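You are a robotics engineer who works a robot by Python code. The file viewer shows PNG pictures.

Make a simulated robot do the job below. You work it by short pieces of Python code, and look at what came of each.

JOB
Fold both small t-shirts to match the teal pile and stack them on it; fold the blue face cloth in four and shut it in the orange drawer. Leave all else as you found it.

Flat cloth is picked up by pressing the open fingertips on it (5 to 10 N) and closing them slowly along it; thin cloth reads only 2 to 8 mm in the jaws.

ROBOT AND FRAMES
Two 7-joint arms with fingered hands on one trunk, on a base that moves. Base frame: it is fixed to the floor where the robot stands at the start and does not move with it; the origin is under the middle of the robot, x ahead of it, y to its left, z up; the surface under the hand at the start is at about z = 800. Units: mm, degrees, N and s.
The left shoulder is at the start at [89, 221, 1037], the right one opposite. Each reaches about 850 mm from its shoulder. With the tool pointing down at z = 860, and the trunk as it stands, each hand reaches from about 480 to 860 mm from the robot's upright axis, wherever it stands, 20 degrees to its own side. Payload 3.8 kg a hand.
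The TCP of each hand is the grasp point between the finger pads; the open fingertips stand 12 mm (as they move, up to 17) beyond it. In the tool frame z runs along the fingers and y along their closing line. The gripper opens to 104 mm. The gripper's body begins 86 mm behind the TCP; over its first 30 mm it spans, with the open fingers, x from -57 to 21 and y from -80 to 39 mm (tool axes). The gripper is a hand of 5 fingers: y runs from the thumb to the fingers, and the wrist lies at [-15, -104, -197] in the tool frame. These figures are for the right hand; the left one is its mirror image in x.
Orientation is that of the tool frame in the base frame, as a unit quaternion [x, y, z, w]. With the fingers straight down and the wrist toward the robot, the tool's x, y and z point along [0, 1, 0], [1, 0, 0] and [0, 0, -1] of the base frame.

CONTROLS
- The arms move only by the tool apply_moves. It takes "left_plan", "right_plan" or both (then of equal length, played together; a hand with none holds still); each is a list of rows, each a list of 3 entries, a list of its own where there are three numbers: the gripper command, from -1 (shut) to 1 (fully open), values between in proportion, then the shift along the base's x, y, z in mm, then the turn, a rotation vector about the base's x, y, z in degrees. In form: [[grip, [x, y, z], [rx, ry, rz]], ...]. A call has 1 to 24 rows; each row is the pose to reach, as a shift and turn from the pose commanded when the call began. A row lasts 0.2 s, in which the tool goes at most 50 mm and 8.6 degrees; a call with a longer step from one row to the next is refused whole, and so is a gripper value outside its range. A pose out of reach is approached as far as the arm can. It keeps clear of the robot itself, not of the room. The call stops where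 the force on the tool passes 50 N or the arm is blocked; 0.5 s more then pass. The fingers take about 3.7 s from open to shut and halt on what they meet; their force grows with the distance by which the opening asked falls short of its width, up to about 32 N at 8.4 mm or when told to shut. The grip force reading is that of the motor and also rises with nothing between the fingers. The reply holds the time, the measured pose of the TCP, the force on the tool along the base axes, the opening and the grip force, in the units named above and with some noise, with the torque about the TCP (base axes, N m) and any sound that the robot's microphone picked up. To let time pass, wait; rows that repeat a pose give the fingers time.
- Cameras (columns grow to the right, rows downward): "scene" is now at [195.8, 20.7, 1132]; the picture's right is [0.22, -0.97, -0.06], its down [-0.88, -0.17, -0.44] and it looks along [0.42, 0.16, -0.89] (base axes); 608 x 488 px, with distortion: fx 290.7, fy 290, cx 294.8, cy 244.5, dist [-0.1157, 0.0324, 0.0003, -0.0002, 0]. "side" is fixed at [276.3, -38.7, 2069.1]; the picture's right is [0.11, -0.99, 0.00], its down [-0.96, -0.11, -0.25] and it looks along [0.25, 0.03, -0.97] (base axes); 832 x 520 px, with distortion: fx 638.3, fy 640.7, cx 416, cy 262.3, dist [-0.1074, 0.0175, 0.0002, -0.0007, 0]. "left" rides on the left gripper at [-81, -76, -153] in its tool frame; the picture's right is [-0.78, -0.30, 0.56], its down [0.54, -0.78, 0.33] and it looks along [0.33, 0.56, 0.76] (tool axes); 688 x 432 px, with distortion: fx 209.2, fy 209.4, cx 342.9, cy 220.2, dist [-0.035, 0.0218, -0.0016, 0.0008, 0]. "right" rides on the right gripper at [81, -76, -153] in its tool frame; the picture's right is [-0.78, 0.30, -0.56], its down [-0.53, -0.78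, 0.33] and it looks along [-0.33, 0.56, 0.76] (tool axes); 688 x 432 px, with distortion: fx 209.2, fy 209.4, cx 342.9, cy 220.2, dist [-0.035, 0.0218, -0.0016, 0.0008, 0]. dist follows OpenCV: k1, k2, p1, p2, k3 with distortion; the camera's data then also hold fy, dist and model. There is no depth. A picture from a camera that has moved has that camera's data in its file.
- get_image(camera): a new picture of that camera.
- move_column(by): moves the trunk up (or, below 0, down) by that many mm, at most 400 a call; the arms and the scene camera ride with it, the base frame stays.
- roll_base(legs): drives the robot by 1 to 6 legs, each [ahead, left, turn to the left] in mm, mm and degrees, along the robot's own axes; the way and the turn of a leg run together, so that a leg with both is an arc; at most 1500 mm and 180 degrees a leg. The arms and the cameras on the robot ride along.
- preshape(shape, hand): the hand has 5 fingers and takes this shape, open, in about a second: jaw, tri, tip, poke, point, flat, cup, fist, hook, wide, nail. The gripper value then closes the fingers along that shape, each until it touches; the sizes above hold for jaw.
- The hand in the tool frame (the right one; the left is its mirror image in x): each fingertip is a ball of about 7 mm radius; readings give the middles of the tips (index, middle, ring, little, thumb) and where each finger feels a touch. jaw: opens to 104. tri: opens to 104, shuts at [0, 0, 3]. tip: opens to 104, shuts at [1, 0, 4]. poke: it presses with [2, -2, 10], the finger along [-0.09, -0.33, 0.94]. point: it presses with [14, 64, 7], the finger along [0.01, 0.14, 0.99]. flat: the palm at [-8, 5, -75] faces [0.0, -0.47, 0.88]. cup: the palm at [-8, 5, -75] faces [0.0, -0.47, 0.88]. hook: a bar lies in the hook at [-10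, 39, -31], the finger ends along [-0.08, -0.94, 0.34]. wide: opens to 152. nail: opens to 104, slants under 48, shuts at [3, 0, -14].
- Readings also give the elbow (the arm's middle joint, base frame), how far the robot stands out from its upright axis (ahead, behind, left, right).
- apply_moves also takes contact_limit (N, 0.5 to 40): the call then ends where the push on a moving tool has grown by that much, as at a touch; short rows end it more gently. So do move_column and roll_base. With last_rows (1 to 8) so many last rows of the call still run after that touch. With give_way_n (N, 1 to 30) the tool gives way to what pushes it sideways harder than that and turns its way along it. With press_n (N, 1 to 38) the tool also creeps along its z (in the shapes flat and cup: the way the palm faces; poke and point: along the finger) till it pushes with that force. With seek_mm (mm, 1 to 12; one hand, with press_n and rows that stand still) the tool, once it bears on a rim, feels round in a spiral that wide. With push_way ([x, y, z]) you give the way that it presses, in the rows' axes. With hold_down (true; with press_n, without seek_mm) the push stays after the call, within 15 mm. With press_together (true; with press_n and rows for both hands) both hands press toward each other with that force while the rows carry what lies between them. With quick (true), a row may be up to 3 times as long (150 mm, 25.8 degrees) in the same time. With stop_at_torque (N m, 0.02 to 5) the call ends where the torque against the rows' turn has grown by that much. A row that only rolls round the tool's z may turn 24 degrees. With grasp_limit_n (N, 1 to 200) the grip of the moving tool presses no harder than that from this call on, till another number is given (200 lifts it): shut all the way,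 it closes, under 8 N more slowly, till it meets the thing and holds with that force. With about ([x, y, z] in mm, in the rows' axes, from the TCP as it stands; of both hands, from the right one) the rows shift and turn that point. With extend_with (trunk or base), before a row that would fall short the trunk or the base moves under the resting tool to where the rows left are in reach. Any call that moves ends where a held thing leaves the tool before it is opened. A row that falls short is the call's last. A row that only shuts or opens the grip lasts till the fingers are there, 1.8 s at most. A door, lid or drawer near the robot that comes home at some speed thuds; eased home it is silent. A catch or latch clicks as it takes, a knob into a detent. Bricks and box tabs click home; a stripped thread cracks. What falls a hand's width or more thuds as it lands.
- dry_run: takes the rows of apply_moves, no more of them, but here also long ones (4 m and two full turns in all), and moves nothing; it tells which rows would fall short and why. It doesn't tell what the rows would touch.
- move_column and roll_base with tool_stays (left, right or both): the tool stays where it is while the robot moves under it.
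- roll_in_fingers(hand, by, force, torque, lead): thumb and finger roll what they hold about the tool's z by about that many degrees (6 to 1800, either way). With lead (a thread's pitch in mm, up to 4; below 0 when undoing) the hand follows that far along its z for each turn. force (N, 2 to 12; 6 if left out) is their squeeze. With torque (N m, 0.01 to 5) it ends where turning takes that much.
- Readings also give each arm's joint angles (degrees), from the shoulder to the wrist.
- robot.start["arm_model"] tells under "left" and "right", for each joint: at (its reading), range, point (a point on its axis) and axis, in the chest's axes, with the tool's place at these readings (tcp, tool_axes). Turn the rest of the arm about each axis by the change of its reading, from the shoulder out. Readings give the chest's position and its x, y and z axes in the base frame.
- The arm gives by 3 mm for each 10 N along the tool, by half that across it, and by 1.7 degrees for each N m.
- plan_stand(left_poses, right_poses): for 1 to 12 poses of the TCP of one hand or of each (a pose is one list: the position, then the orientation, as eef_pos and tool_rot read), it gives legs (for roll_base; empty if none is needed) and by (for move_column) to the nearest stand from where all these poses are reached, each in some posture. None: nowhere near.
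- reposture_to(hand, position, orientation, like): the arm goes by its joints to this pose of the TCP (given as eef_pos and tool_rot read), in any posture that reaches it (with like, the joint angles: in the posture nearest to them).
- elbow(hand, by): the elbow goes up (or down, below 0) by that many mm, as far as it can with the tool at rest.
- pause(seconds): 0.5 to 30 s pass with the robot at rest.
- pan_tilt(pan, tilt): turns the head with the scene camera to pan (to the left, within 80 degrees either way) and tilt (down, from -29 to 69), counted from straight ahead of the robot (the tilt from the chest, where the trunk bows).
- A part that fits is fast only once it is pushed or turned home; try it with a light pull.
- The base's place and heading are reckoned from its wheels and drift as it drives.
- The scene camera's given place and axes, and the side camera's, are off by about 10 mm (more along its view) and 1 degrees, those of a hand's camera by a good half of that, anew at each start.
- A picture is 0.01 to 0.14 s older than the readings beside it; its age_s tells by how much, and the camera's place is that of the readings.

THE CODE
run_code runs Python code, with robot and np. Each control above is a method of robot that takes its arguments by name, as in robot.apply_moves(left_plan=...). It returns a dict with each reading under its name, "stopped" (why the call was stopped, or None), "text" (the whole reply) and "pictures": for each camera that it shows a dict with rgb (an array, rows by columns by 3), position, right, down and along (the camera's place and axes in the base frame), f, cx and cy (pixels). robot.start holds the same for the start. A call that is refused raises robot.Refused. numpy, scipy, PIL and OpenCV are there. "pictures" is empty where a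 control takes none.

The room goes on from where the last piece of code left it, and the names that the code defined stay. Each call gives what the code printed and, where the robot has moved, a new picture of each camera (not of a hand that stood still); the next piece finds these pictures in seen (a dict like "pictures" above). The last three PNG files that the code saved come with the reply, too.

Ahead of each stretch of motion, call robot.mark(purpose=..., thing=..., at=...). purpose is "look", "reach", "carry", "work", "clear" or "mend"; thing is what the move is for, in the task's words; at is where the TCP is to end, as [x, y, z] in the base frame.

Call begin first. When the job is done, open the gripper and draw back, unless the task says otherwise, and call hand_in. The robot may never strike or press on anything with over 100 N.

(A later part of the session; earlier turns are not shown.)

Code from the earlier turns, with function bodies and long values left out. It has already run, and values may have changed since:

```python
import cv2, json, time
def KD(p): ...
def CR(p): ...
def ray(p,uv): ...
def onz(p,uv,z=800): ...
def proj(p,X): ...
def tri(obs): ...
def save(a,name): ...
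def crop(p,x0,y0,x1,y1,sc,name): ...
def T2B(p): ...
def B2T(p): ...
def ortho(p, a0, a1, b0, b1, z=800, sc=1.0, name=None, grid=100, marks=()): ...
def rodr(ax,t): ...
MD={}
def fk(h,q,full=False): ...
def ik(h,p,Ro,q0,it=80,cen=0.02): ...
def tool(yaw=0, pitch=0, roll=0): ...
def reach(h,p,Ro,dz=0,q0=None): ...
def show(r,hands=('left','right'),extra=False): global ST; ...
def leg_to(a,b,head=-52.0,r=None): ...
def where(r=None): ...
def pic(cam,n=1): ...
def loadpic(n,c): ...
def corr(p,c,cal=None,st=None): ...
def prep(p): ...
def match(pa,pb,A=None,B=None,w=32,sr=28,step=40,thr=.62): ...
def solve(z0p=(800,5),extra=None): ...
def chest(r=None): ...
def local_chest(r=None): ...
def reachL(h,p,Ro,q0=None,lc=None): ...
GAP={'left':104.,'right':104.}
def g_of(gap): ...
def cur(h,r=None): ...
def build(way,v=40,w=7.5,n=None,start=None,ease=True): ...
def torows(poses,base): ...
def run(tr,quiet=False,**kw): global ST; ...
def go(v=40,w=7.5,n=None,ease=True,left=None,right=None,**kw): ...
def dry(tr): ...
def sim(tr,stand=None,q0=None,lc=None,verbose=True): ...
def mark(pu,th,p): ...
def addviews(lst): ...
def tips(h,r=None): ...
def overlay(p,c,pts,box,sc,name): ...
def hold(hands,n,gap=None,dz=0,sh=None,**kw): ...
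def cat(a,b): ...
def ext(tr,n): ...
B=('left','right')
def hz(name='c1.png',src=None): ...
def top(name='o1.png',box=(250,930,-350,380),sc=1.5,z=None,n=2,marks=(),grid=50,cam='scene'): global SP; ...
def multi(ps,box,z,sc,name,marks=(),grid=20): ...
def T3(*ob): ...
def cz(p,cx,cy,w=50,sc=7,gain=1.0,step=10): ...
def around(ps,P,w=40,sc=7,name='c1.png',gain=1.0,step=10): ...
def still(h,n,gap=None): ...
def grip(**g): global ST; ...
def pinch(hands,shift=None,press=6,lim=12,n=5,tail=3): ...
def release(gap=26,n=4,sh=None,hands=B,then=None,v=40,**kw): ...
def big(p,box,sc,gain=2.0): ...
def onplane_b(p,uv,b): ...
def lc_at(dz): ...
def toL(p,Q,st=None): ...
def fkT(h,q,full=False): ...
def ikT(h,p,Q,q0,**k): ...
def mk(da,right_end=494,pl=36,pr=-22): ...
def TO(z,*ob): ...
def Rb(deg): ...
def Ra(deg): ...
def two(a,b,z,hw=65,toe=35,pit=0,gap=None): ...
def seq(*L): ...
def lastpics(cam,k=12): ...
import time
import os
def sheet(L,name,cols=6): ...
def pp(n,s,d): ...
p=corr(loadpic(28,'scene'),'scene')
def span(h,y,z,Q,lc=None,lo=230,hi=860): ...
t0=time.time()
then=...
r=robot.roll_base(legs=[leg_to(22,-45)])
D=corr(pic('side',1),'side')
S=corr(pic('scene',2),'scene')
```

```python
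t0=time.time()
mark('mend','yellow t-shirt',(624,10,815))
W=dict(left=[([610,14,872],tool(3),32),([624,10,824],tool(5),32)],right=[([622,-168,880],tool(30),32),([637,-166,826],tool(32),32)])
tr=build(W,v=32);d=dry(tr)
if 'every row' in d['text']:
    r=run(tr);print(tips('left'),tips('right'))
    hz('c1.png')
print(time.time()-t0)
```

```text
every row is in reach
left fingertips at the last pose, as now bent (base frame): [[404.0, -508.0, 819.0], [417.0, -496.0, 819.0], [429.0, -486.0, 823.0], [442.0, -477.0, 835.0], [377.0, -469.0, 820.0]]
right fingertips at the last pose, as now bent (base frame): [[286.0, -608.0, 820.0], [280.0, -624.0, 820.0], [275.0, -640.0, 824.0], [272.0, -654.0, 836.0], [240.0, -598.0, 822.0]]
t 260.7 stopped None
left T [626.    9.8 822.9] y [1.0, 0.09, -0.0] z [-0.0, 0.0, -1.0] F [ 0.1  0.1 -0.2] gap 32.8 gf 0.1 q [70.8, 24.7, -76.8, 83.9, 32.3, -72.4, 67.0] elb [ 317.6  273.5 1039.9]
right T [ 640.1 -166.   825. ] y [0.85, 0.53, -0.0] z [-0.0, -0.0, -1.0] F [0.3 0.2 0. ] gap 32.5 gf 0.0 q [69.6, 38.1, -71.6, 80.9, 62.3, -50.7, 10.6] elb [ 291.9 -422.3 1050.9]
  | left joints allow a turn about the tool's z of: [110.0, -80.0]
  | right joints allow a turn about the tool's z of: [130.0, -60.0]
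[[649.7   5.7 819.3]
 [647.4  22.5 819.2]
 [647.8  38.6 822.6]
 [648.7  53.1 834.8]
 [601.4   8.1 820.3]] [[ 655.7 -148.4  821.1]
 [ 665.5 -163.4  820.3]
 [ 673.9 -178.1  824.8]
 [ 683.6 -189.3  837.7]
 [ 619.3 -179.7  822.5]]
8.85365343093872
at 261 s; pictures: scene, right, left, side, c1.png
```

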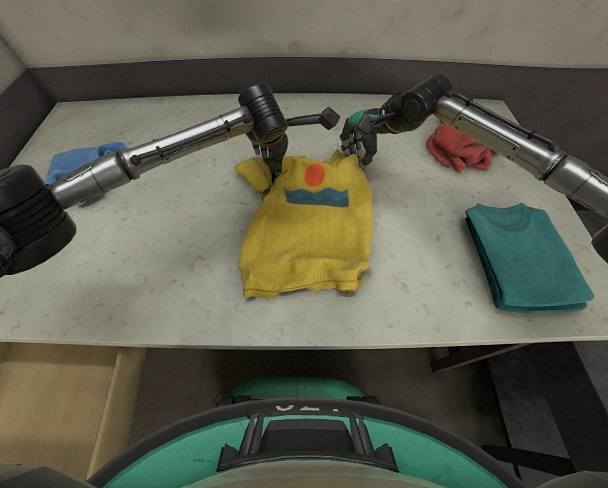

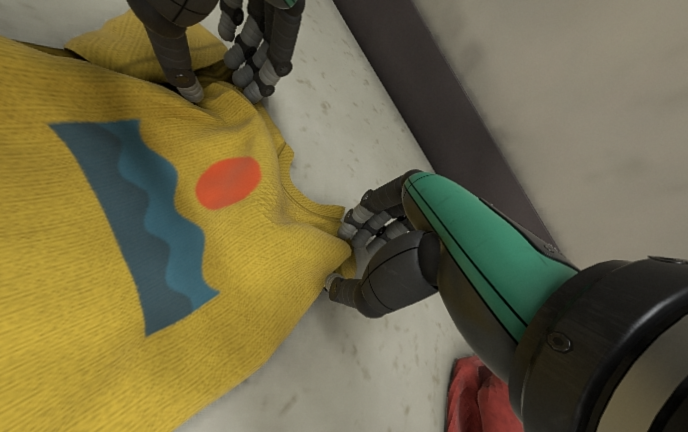

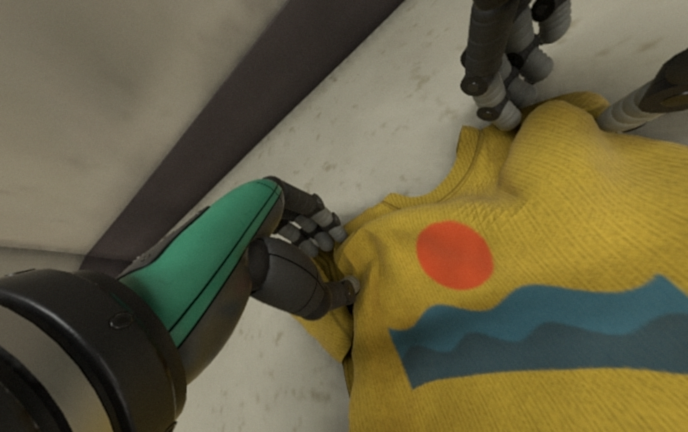

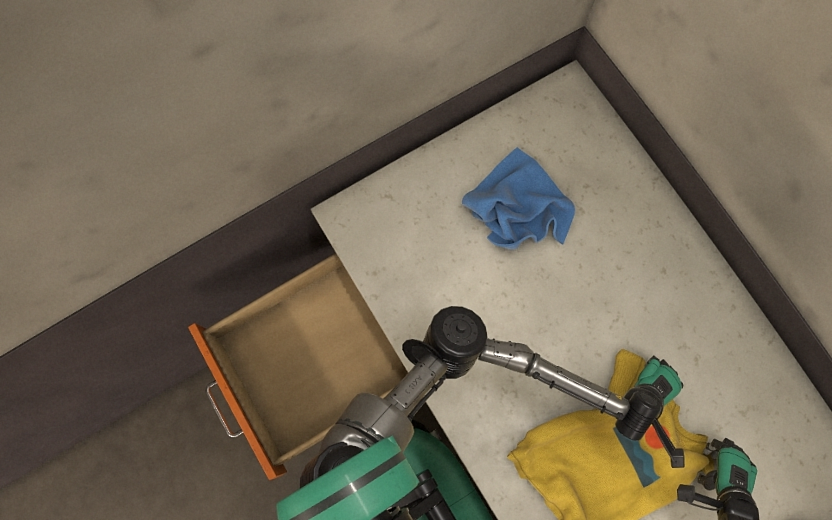

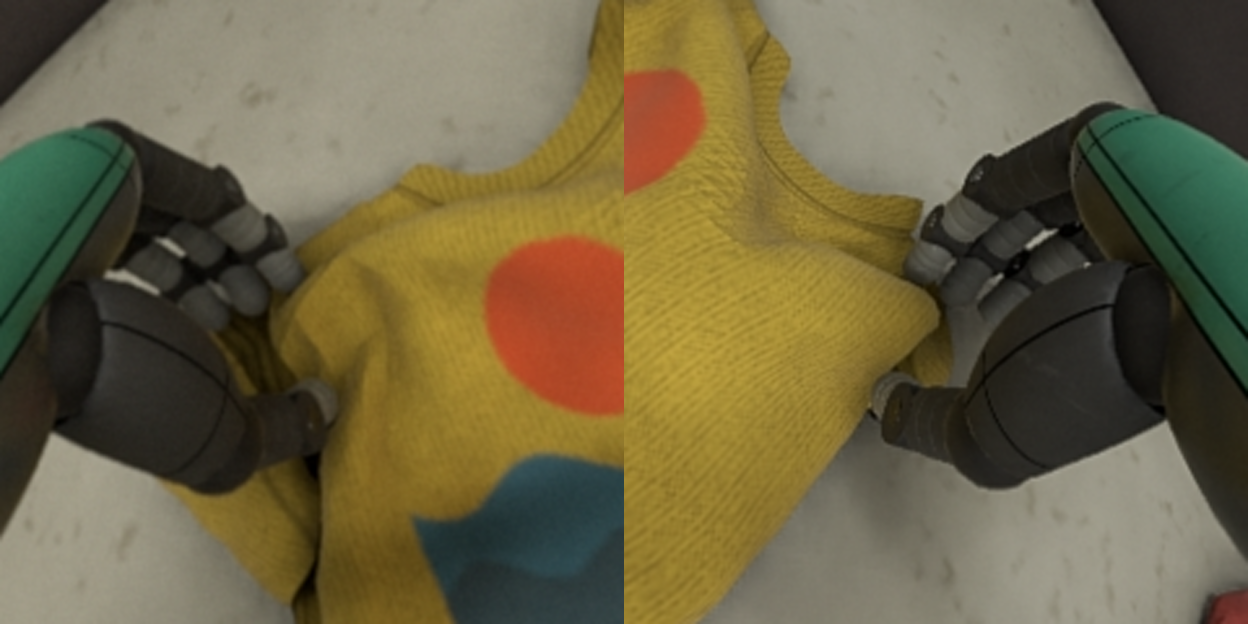

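```python
t0=time.time()
def at_tip(h,Q,P,gap=32,k=0):
    # TCP for fingertip k (0 index,1 middle,4 thumb) at P
    s=-1 if h=='left' else 1;y=7+gap/2
    t={0:[6*s,y,4],1:[-11*s,y,4],4:[0,-y-1,3]}[k];return np.array(P,float)-Q@np.array(t,float)
QL=tool(5,-18);QR=tool(30,-18)
pL=at_tip('left',QL,(644,4,814));pR=at_tip('right',QR,(653,-147,818));print(pL,pR)
tr=build(dict(left=[(pL,QL)],right=[(pR,QR)]),n=3,ease=False)
tr2=build(dict(left=[(pL+[42,3,0],tool(5,-14))],right=[(pR+[42,-3,0],tool(28,-14))]),v=12,start={h:tr[h][-1][:2] for h in B})
d=dry(cat(tr,tr2));sim(cat(tr,tr2))
if 'every row' in d['text']:
    r=run(tr,quiet=True)
    r=run(hold(B,3,dz=-1),press_n=3.5)
    print(tips('left'),tips('right'))
    hz()
print(time.time()-t0)
```

```text
[622.9   8.2 824.9] [ 638.1 -162.5  828.9]
every row is in reach
left fingertips at the last pose, as now bent (base frame): [[428.0, -536.0, 815.0], [441.0, -525.0, 815.0], [454.0, -515.0, 819.0], [468.0, -509.0, 830.0], [402.0, -499.0, 828.0]]
right fingertips at the last pose, as now bent (base frame): [[310.0, -640.0, 819.0], [303.0, -656.0, 819.0], [297.0, -672.0, 823.0], [295.0, -687.0, 834.0], [266.0, -627.0, 831.0]]
left bad [] of 8 elbow min 1044 margin 36 q [ 79.  13. -77.  55.  53. -71.  49.]
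right bad [] of 8 elbow min 1054 margin 43 q [ 78.  20. -71.  51.  68. -64.   1.]
t 263.0 stopped None
left T [621.6   8.8 820.4] y [0.95, 0.08, -0.31] z [-0.3, -0.02, -0.95] F [ 0.8 -0.3  1.5] gap 32.8 gf 0.1 q [73.7, 17.0, -71.9, 66.8, 49.9, -78.4, 52.2] elb [ 333.4  236.9 1050.8]
right T [ 636.8 -163.4  823.9] y [0.82, 0.48, -0.31] z [-0.27, -0.15, -0.95] F [ 0.2 -0.1 -0.3] gap 32.5 gf 0.0 q [76.5, 25.5, -73.6, 63.2, 68.3, -68.7, 6.1] elb [ 328.2 -364.5 1067.8]
  | left joints allow a turn about the tool's z of: [70.0, -50.0]
  | right joints allow a turn about the tool's z of: [90.0, -40.0]
[[643.1   4.5 809.9]
 [640.8  21.4 810. ]
 [642.2  37.5 812.8]
 [646.7  52.3 823.7]
 [597.3   7.2 825.5]] [[ 651.  -147.5  813.4]
 [ 660.  -162.9  812.4]
 [ 669.1 -177.2  816.8]
 [ 681.8 -186.9  828.3]
 [ 615.9 -176.1  829.1]]
14.93617868423462
at 263 s; pictures: scene, right, left, side, c1.png
```

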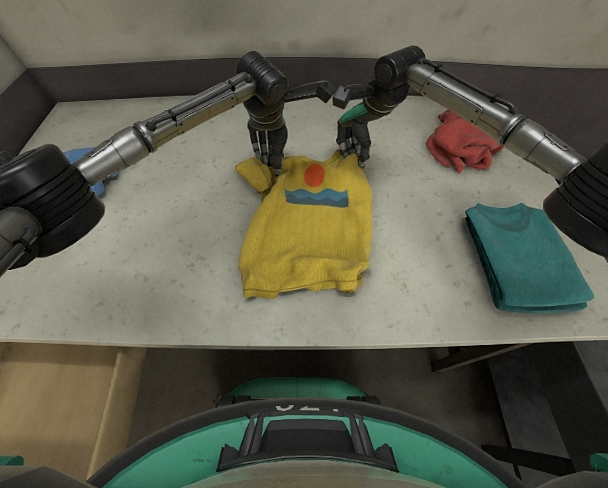

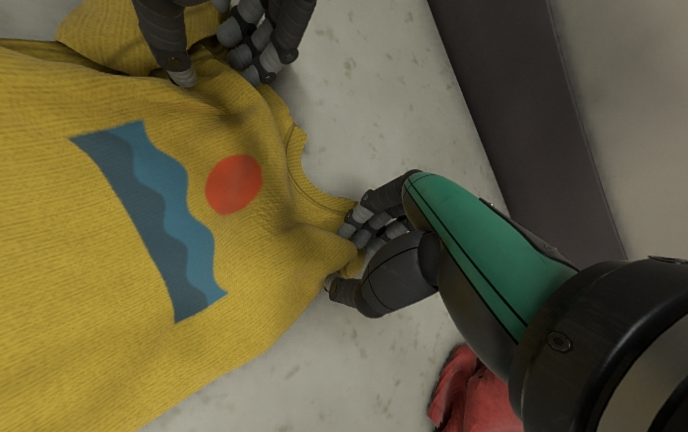

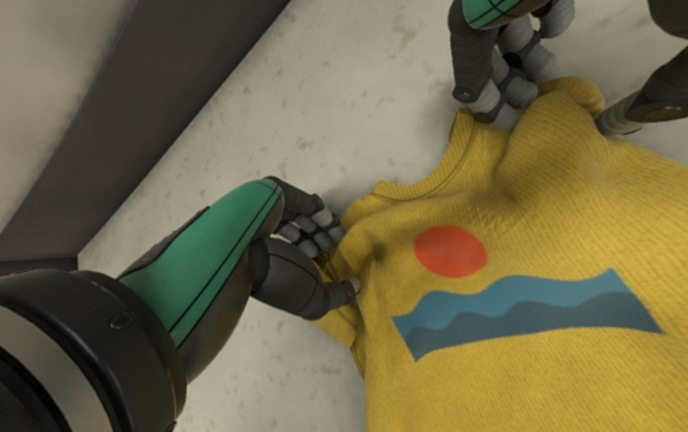

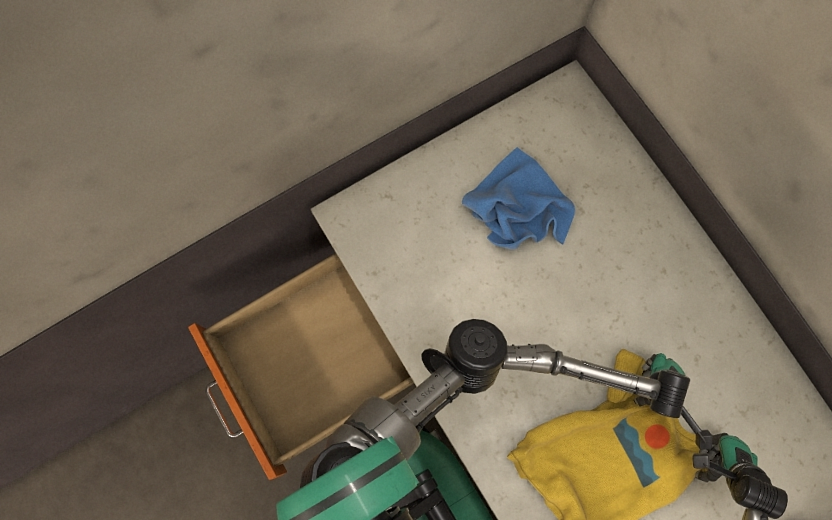

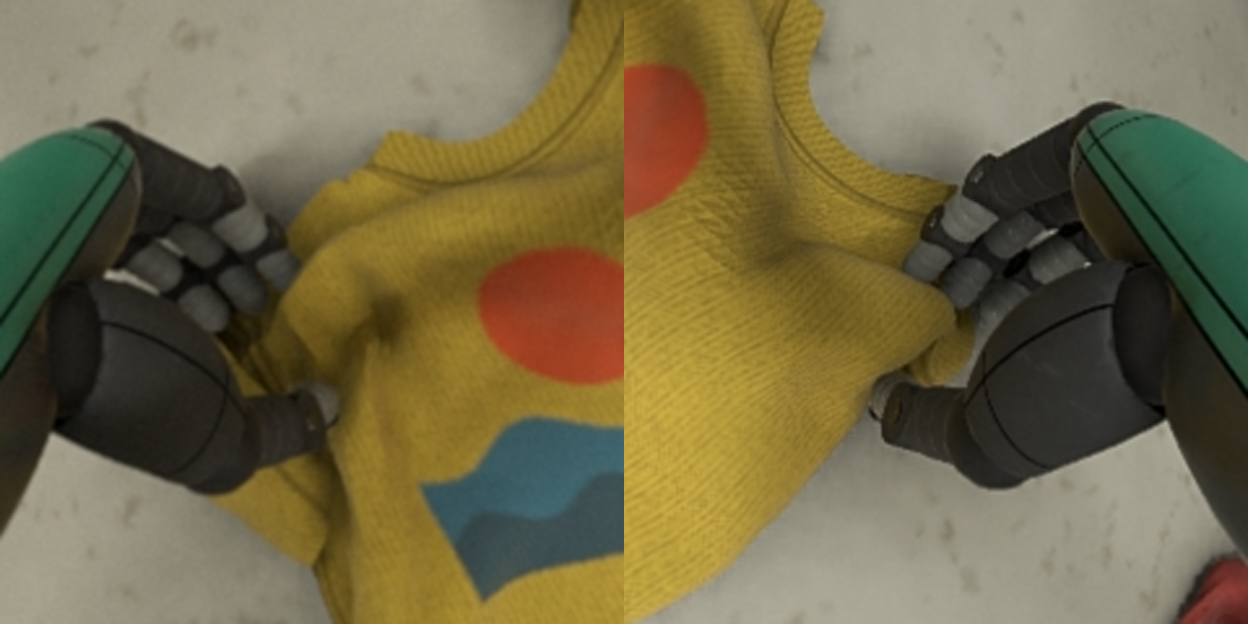

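```python
t0=time.time()
r=run(hold(B,2,dz=-1),press_n=4,quiet=True)
pL,pR=cur('left')[0],cur('right')[0]
tr=build(dict(left=[(pL+[44,16,0],)],right=[(pR+[42,-8,0],)]),v=10)
r=run(tr,press_n=4);print(tips('left'),tips('right'));print(time.time()-t0)
hz()
```

```text
t 265.6 stopped None
left T [662.2  23.1 818.8] y [0.95, 0.08, -0.3] z [-0.3, -0.03, -0.95] F [-2.5 -0.7  9. ] gap 32.5 gf 0.1 q [76.1, 10.8, -70.2, 50.0, 51.3, -73.3, 42.7] elb [ 341.9  205.  1062.1]
right T [ 674.4 -171.7  816.7] y [0.83, 0.48, -0.3] z [-0.26, -0.15, -0.95] F [-1.7 -0.1  8.2] gap 32.2 gf 0.0 q [78.3, 16.5, -71.7, 43.6, 70.4, -66.0, -5.1] elb [ 343.6 -320.6 1073.1]
  | left joints allow a turn about the tool's z of: [50.0, -30.0]
  | right joints allow a turn about the tool's z of: [70.0, -10.0]
[[681.6  19.5 808.5]
 [682.2  35.9 808.1]
 [682.9  51.8 811.1]
 [687.3  66.6 822.1]
 [638.6  22.8 823.7]] [[ 688.7 -157.4  807.5]
 [ 697.  -171.8  807.1]
 [ 706.8 -185.5  809.6]
 [ 719.4 -195.3  821.2]
 [ 653.5 -184.5  821.7]]
15.846961975097656
at 266 s; pictures: scene, right, left, side, c1.png
```

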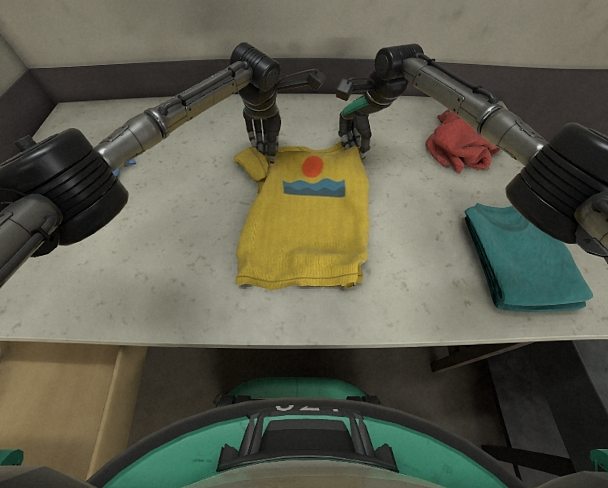

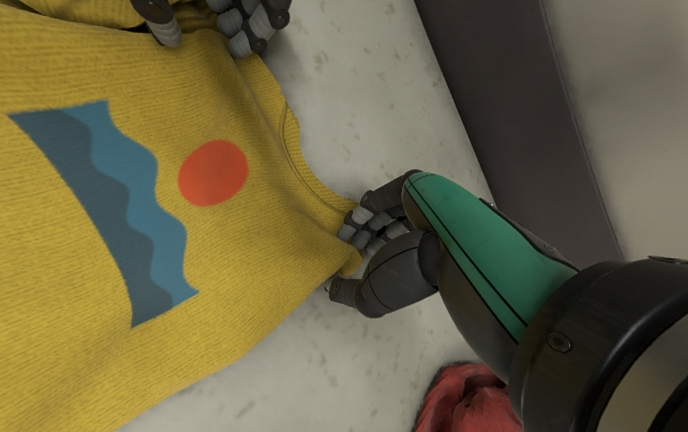

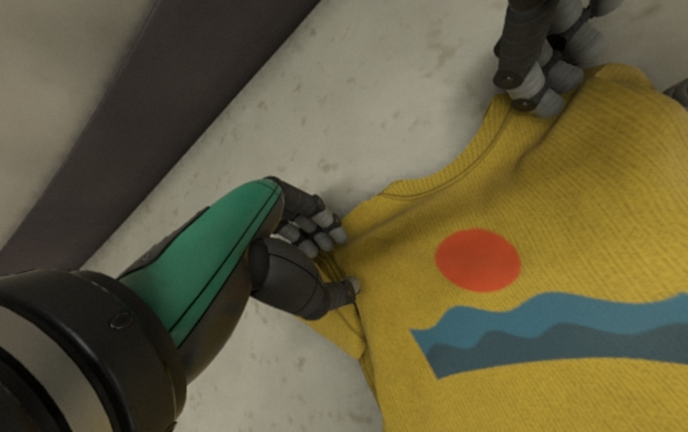

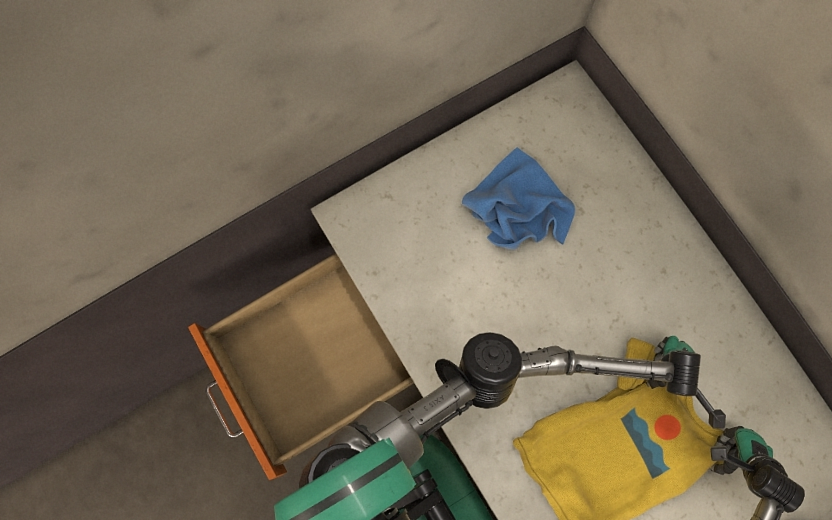

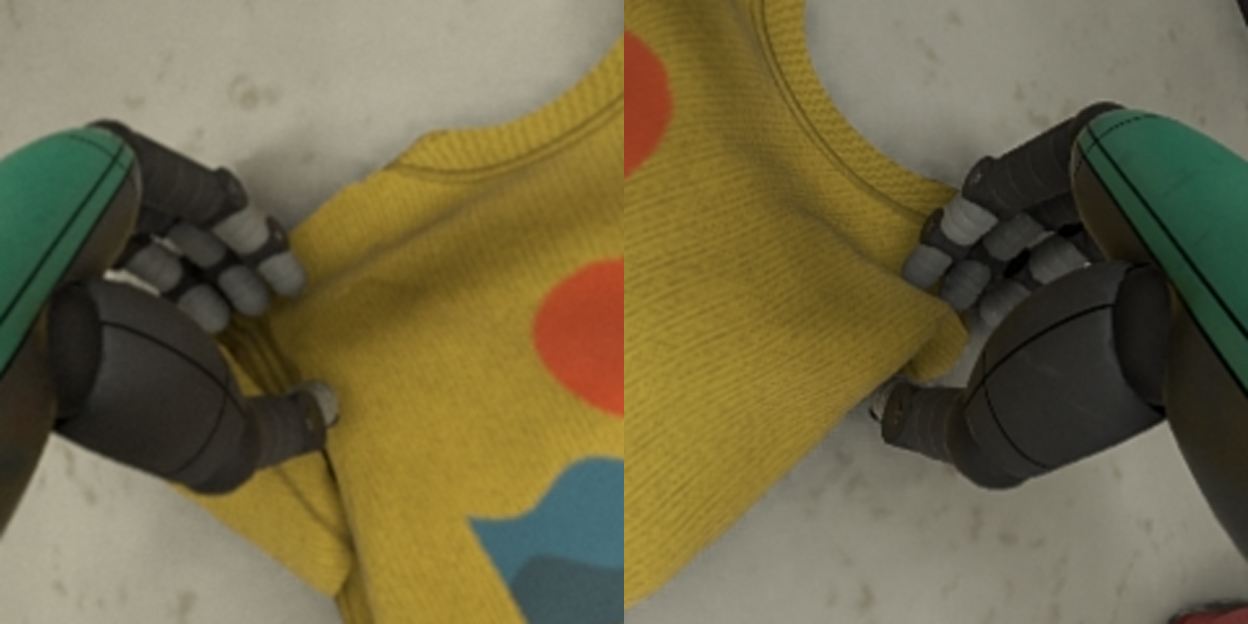

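```python
D=corr(pic('side',1),'side');S=corr(pic('scene',2),'scene')
multi([S,D],(300,740,-230,150),808,2.0,'o1.png',grid=50)
```

```text
at 266 s; pictures: o1.png
```

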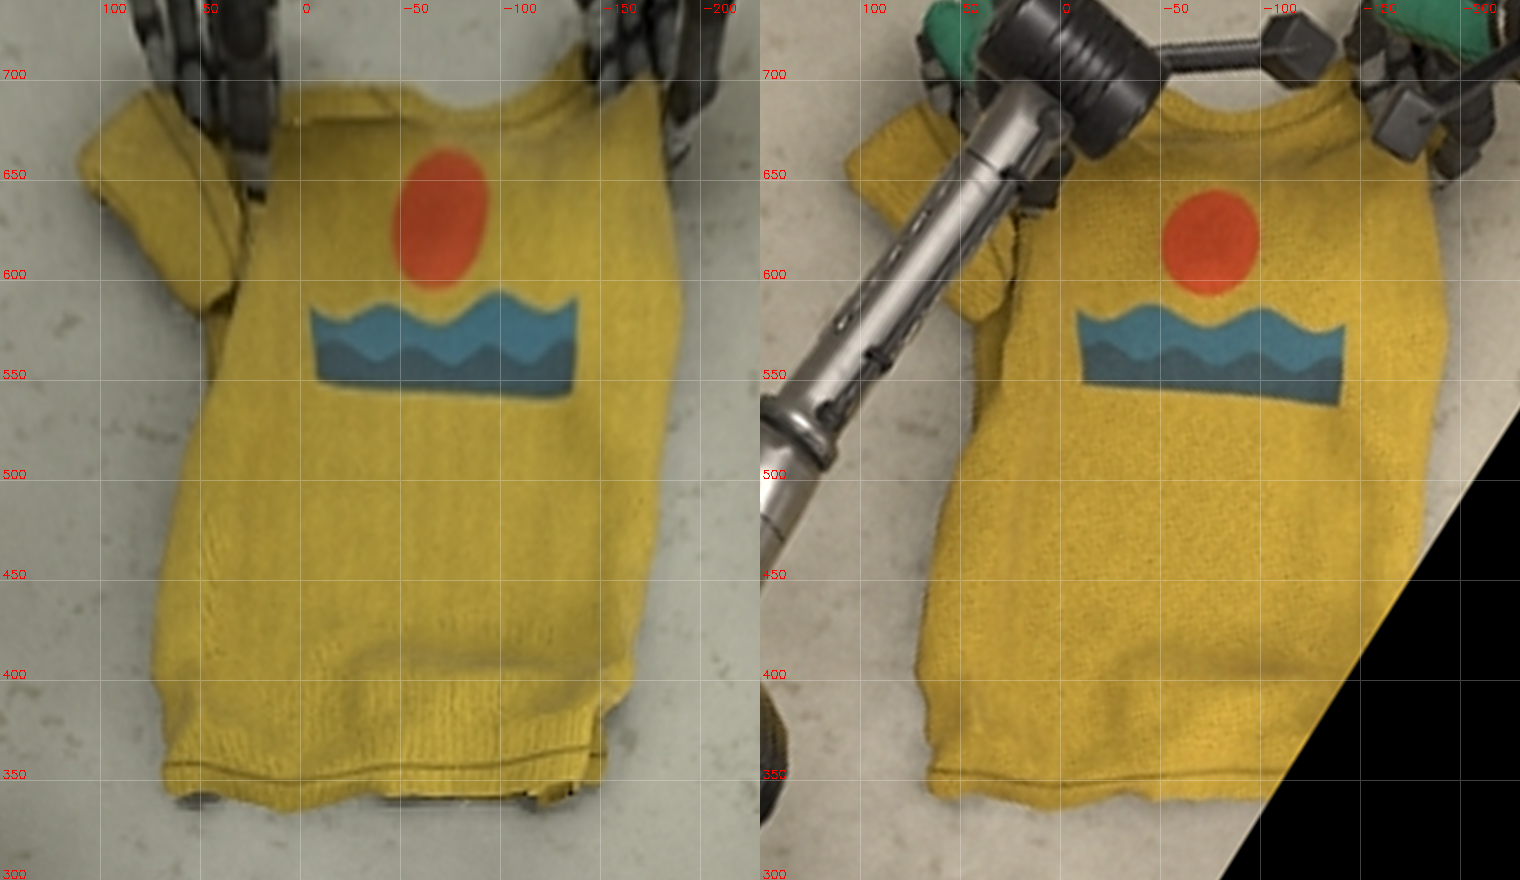

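```python
t0=time.time()
iL=tips('left')[0];iR=tips('right')[0]
QL=tool(0,0);QR=tool(8,0)
iL2=np.r_[iL[0],iL[1]+8,810];iR2=np.r_[iR[0],iR[1],810]
pL=at_tip('left',QL,iL2,48);pR=at_tip('right',QR,iR2,48);print(pL,pR)
tr=build(dict(left=[(pL,QL,48)],right=[(pR,QR,48)]),n=4,ease=False)
d=dry(tr)
if 'every row' in d['text']:
    r=run(tr);print(tips('left'),tips('right'))
    r=run(hold(B,2),press_n=6,quiet=True)
    sh={h:-cur(h)[1][:,1]*28 for h in B}
    r=run(ext(hold(B,10,gap=104,sh=sh),1),press_n=6)
    print(tips('left'),tips('right'));print(time.time()-t0)
    D=corr(pic('side',1),'side');S=corr(pic('scene',2),'scene')
    multi([S,D],(260,740,-230,150),808,2.0,'o1.png',grid=50)
```

```text
[650.6  33.5 814. ] [ 658.9 -167.6  814. ]
every row is in reach
left fingertips at the last pose, as now bent (base frame): [[437.0, -513.0, 804.0], [452.0, -504.0, 804.0], [465.0, -494.0, 808.0], [478.0, -487.0, 820.0], [415.0, -473.0, 806.0]]
right fingertips at the last pose, as now bent (base frame): [[292.0, -634.0, 806.0], [281.0, -647.0, 806.0], [270.0, -660.0, 809.0], [262.0, -671.0, 821.0], [256.0, -607.0, 806.0]]
t 266.9 stopped None
left T [652.1  33.  813.4] y [1.0, 0.0, -0.0] z [-0.0, -0.0, -1.0] F [-0.6 -1.3  8.3] gap 50.4 gf 14.0 q [69.4, 25.3, -73.7, 77.6, 34.9, -65.1, 56.6] elb [ 314.3  277.3 1035.9]
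right T [ 659.7 -168.2  811.1] y [0.99, 0.14, -0.0] z [-0.0, -0.0, -1.0] F [0.7 0.3 1.8] gap 49.0 gf 13.9 q [69.8, 33.0, -73.9, 78.3, 43.3, -56.6, 42.8] elb [ 303.4 -399.4 1044.8]
  | left joints allow a turn about the tool's z of: [90.0, -70.0]
  | right joints allow a turn about the tool's z of: [90.0, -70.0]
[[689.7  28.2 809.1]
 [685.9  44.1 809.3]
 [682.3  60.2 813. ]
 [685.5  75.3 826.2]
 [625.4  31.9 810.7]] [[ 694.4 -157.7  807.5]
 [ 695.7 -174.3  807.9]
 [ 694.3 -191.4  812.1]
 [ 698.9 -205.2  822.9]
 [ 634.9 -171.7  808.6]]
t 270.9 stopped None
left T [624.2  33.9 811.8] y [1.0, 0.0, -0.0] z [-0.0, 0.0, -1.0] F [ 0.2 -0.9  4. ] gap 103.3 gf 0.2 q [67.3, 29.1, -73.8, 86.0, 32.6, -67.9, 60.2] elb [ 302.9  295.2 1029.9]
right T [ 632.  -173.2  808.7] y [0.99, 0.14, -0.0] z [-0.0, -0.0, -1.0] F [0.5 0.5 3.1] gap 101.9 gf 0.1 q [67.5, 37.8, -73.7, 86.7, 40.9, -58.4, 46.6] elb [ 288.  -420.7 1040.9]
  | left joints allow a turn about the tool's z of: [100.0, -90.0]
  | right joints allow a turn about the tool's z of: [100.0, -90.0]
[[682.3  27.3 808.9]
 [691.   45.1 808.3]
 [683.9  62.6 811.6]
 [680.3  77.  830.9]
 [563.   33.5 811.4]] [[ 690.2 -158.5  806.7]
 [ 698.4 -174.4  805. ]
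 [ 694.8 -191.8  808. ]
 [ 694.5 -207.7  827.5]
 [ 573.9 -181.7  806. ]]
40.592554330825806
at 271 s; pictures: scene, right, left, side, o1.png
```

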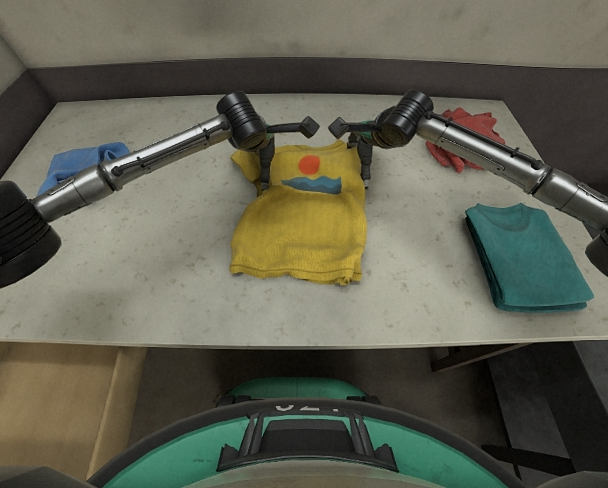

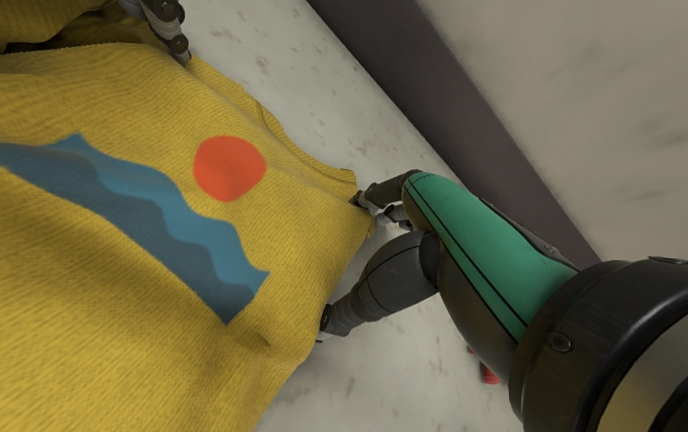

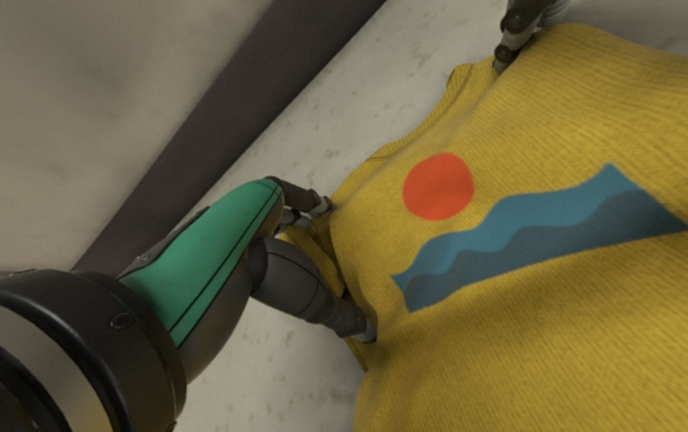

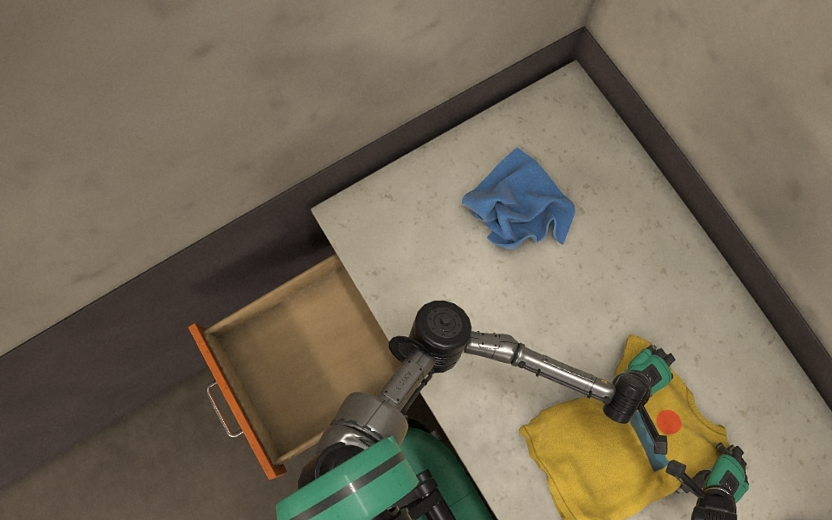

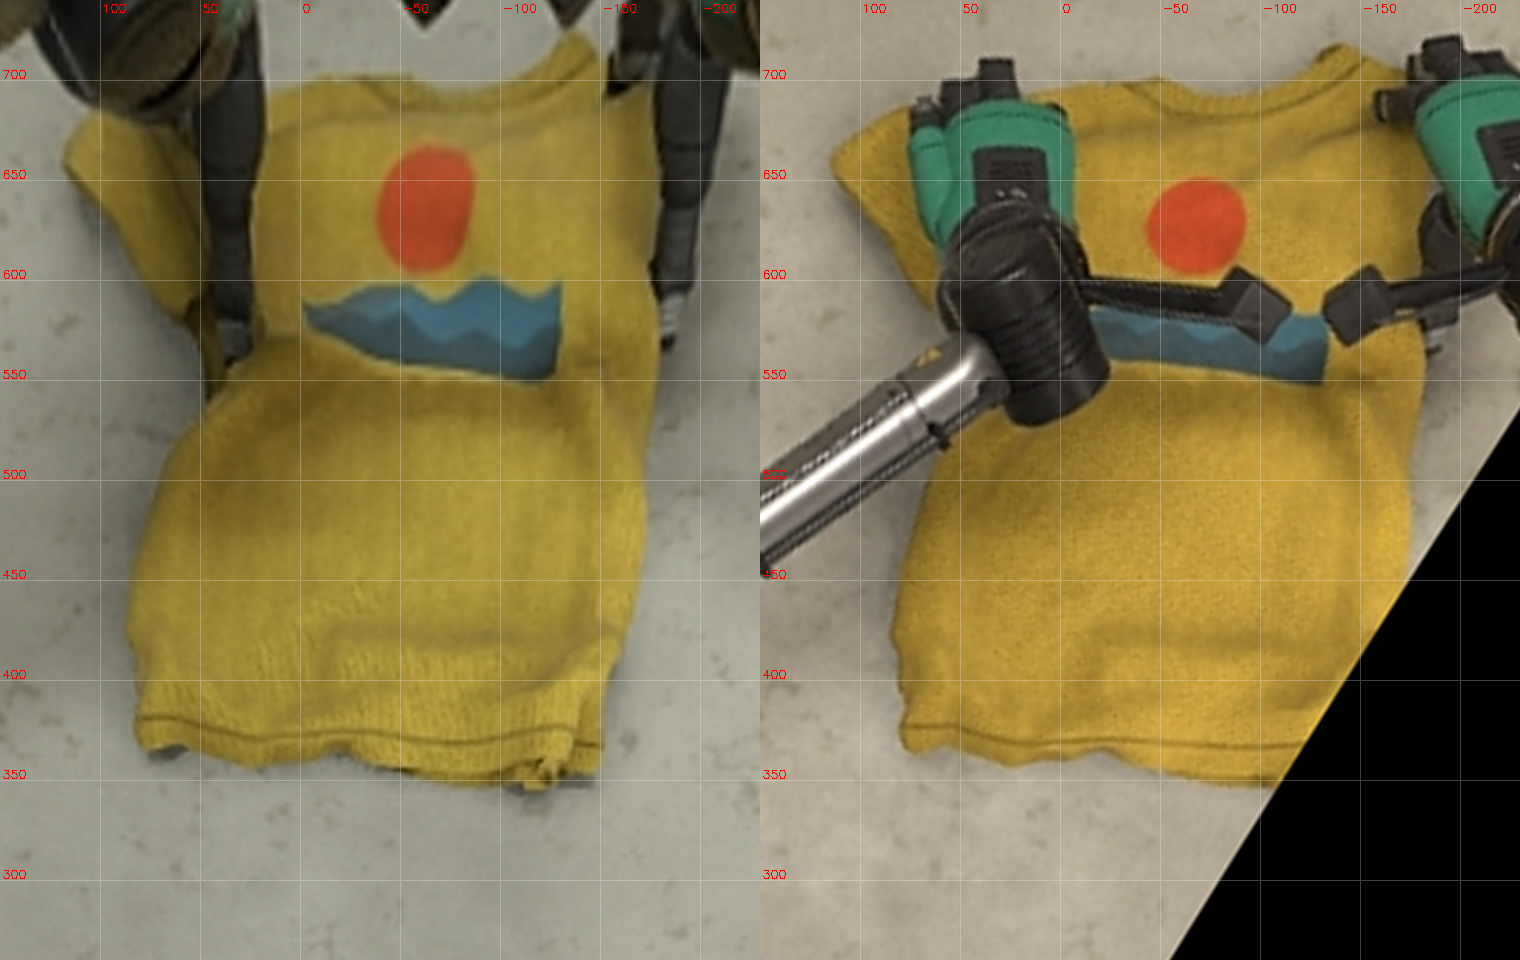

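```python
S=corr(pic('scene',6),'scene');D=corr(pic('side',4),'side')
def enh(a,g=2.2):
    m=a.reshape(-1,3).mean(0);return np.clip((a-m)*g+m*1.1,0,255).astype(np.uint8)
a=cv2.resize(S['rgb'][180:300,220:380],None,fx=8,fy=8,interpolation=cv2.INTER_CUBIC);save(enh(a.astype(float),1.8),'c1.png')
a=cv2.resize(D['rgb'][380:520,510:680],None,fx=7,fy=7,interpolation=cv2.INTER_CUBIC);save(enh(a.astype(float),1.8),'c2.png')
ims=[loadpic(n,'right')['rgb'] for n in [int(f[:3]) for f in sorted(os.listdir('pics')) if f.endswith('right.png')][-12:]]
save(np.vstack([np.hstack(ims[k:k+3]) for k in range(0,12,3)]),'c3.png')
```

```text
at 271 s; pictures: c1.png, c2.png
```

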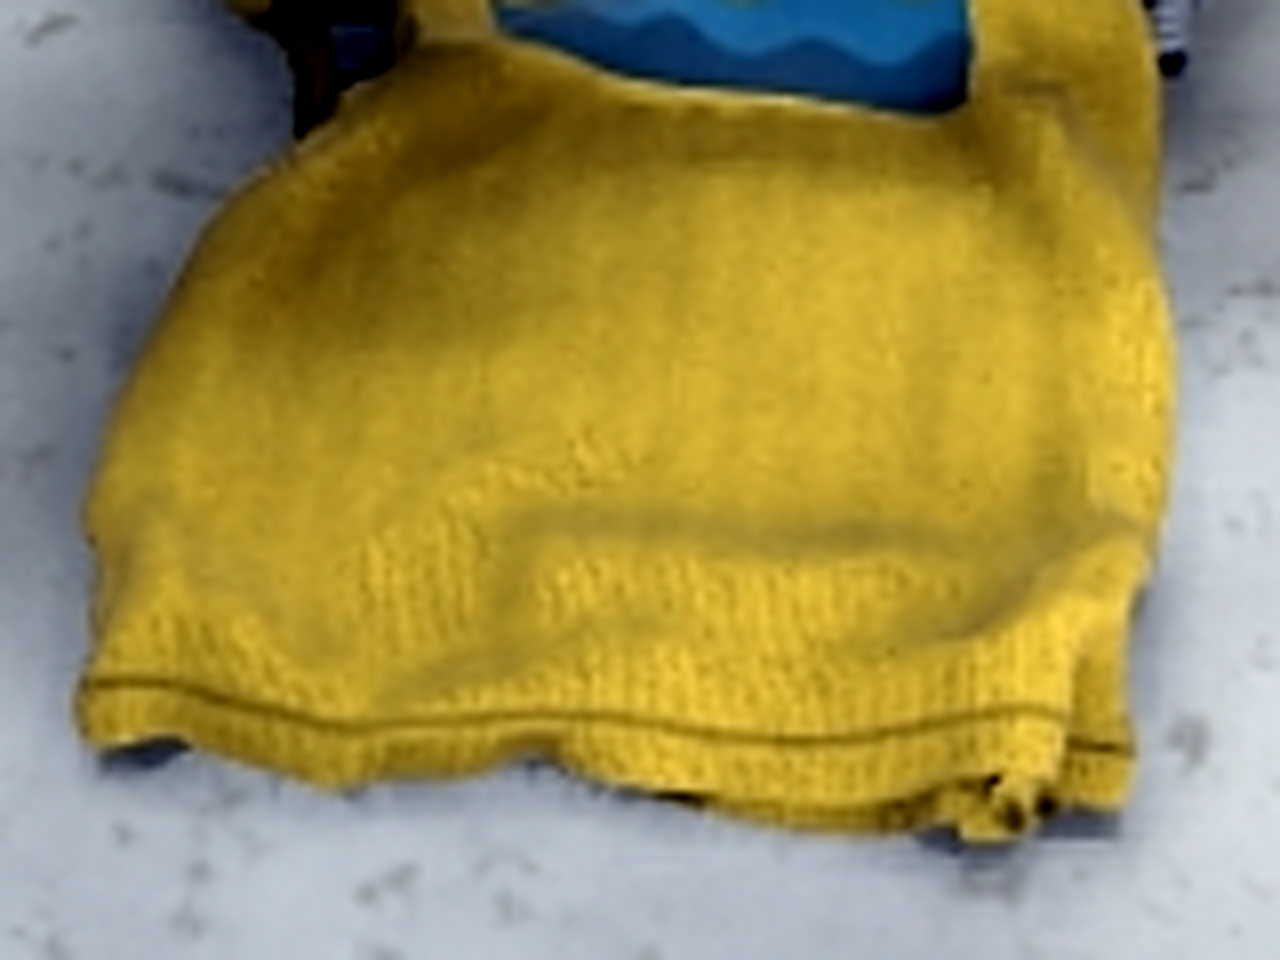

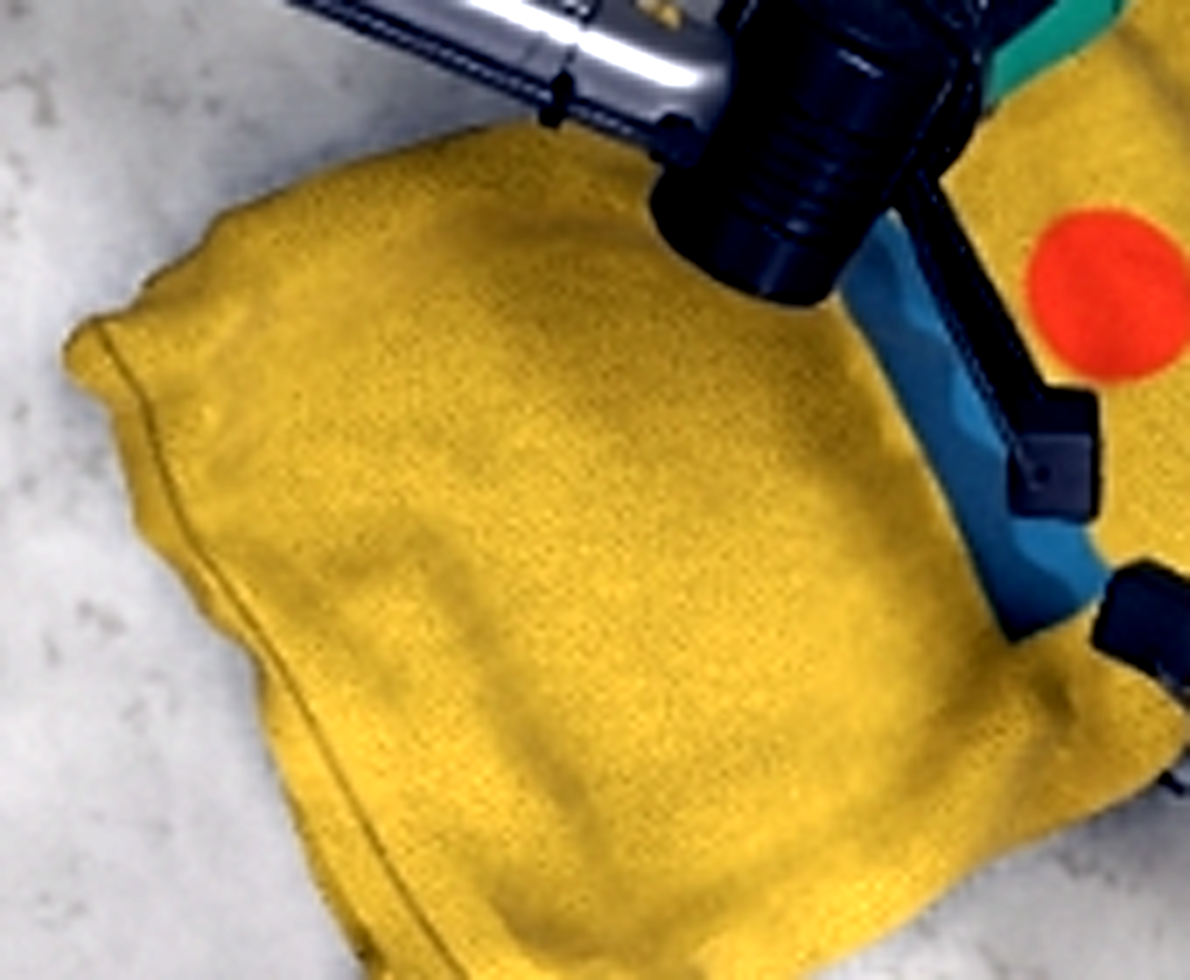

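```python
t0=time.time()
mark('mend','yellow t-shirt',(663,32,815))
pL,pR=cur('left')[0],cur('right')[0]
W=dict(left=[(pL+[3,0,36],None,100),([660,32,850],tool(7),36),([663,32,822],tool(7),32)],
       right=[(pR+[3,0,38],None,100),([672,-165,850],tool(15),36),([675,-165,820],tool(15),32)])
a=build({h:W[h][:1] for h in B},n=2,ease=False)
GAPo=dict(GAP);GAP.update(left=100,right=100)
b=build({h:W[h][1:2] for h in B},n=11,ease=False,start={h:a[h][-1][:2] for h in B});GAP.update(left=36,right=36)
c=build({h:W[h][2:] for h in B},n=3,ease=False,start={h:b[h][-1][:2] for h in B});GAP.update(GAPo)
tr=cat(cat(a,b),c);d=dry(tr)
if 'every row' in d['text']:
    r=run(tr);print(tips('left'),tips('right'));hz();print(time.time()-t0)
```

```text
every row is in reach
left fingertips at the last pose, as now bent (base frame): [[471.0, -547.0, 815.0], [486.0, -539.0, 815.0], [496.0, -525.0, 818.0], [504.0, -511.0, 837.0], [391.0, -460.0, 817.0]]
right fingertips at the last pose, as now bent (base frame): [[336.0, -664.0, 815.0], [329.0, -680.0, 815.0], [316.0, -691.0, 818.0], [305.0, -702.0, 837.0], [238.0, -597.0, 816.0]]
t 274.9 stopped None
left T [662.5  32.3 819. ] y [0.99, 0.12, -0.01] z [-0.01, -0.0, -1.0] F [ 0.  -0.3 -0.4] gap 31.6 gf 0.0 q [69.4, 21.9, -71.4, 74.1, 32.0, -69.6, 60.9] elb [ 319.3  260.9 1034. ]
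right T [ 675.5 -164.3  818.5] y [0.97, 0.26, 0.0] z [0.0, 0.0, -1.0] F [ 0.4 -0.1  0.1] gap 31.1 gf 0.1 q [70.1, 31.2, -71.2, 73.4, 49.1, -53.8, 30.6] elb [ 308.1 -391.7 1045. ]
  | left joints allow a turn about the tool's z of: [90.0, -60.0]
  | right joints allow a turn about the tool's z of: [90.0, -60.0]
[[683.7  29.3 814.3]
 [683.   45.9 815.1]
 [681.6  61.3 818.4]
 [691.4  78.3 830.1]
 [640.3  29.8 816.5]] [[ 696.4 -152.6  814.5]
 [ 699.9 -169.5  814.2]
 [ 704.6 -183.9  818.2]
 [ 711.6 -199.6  830.2]
 [ 652.2 -170.2  815.7]]
15.823411703109741
at 275 s; pictures: scene, right, left, side, c1.png
```

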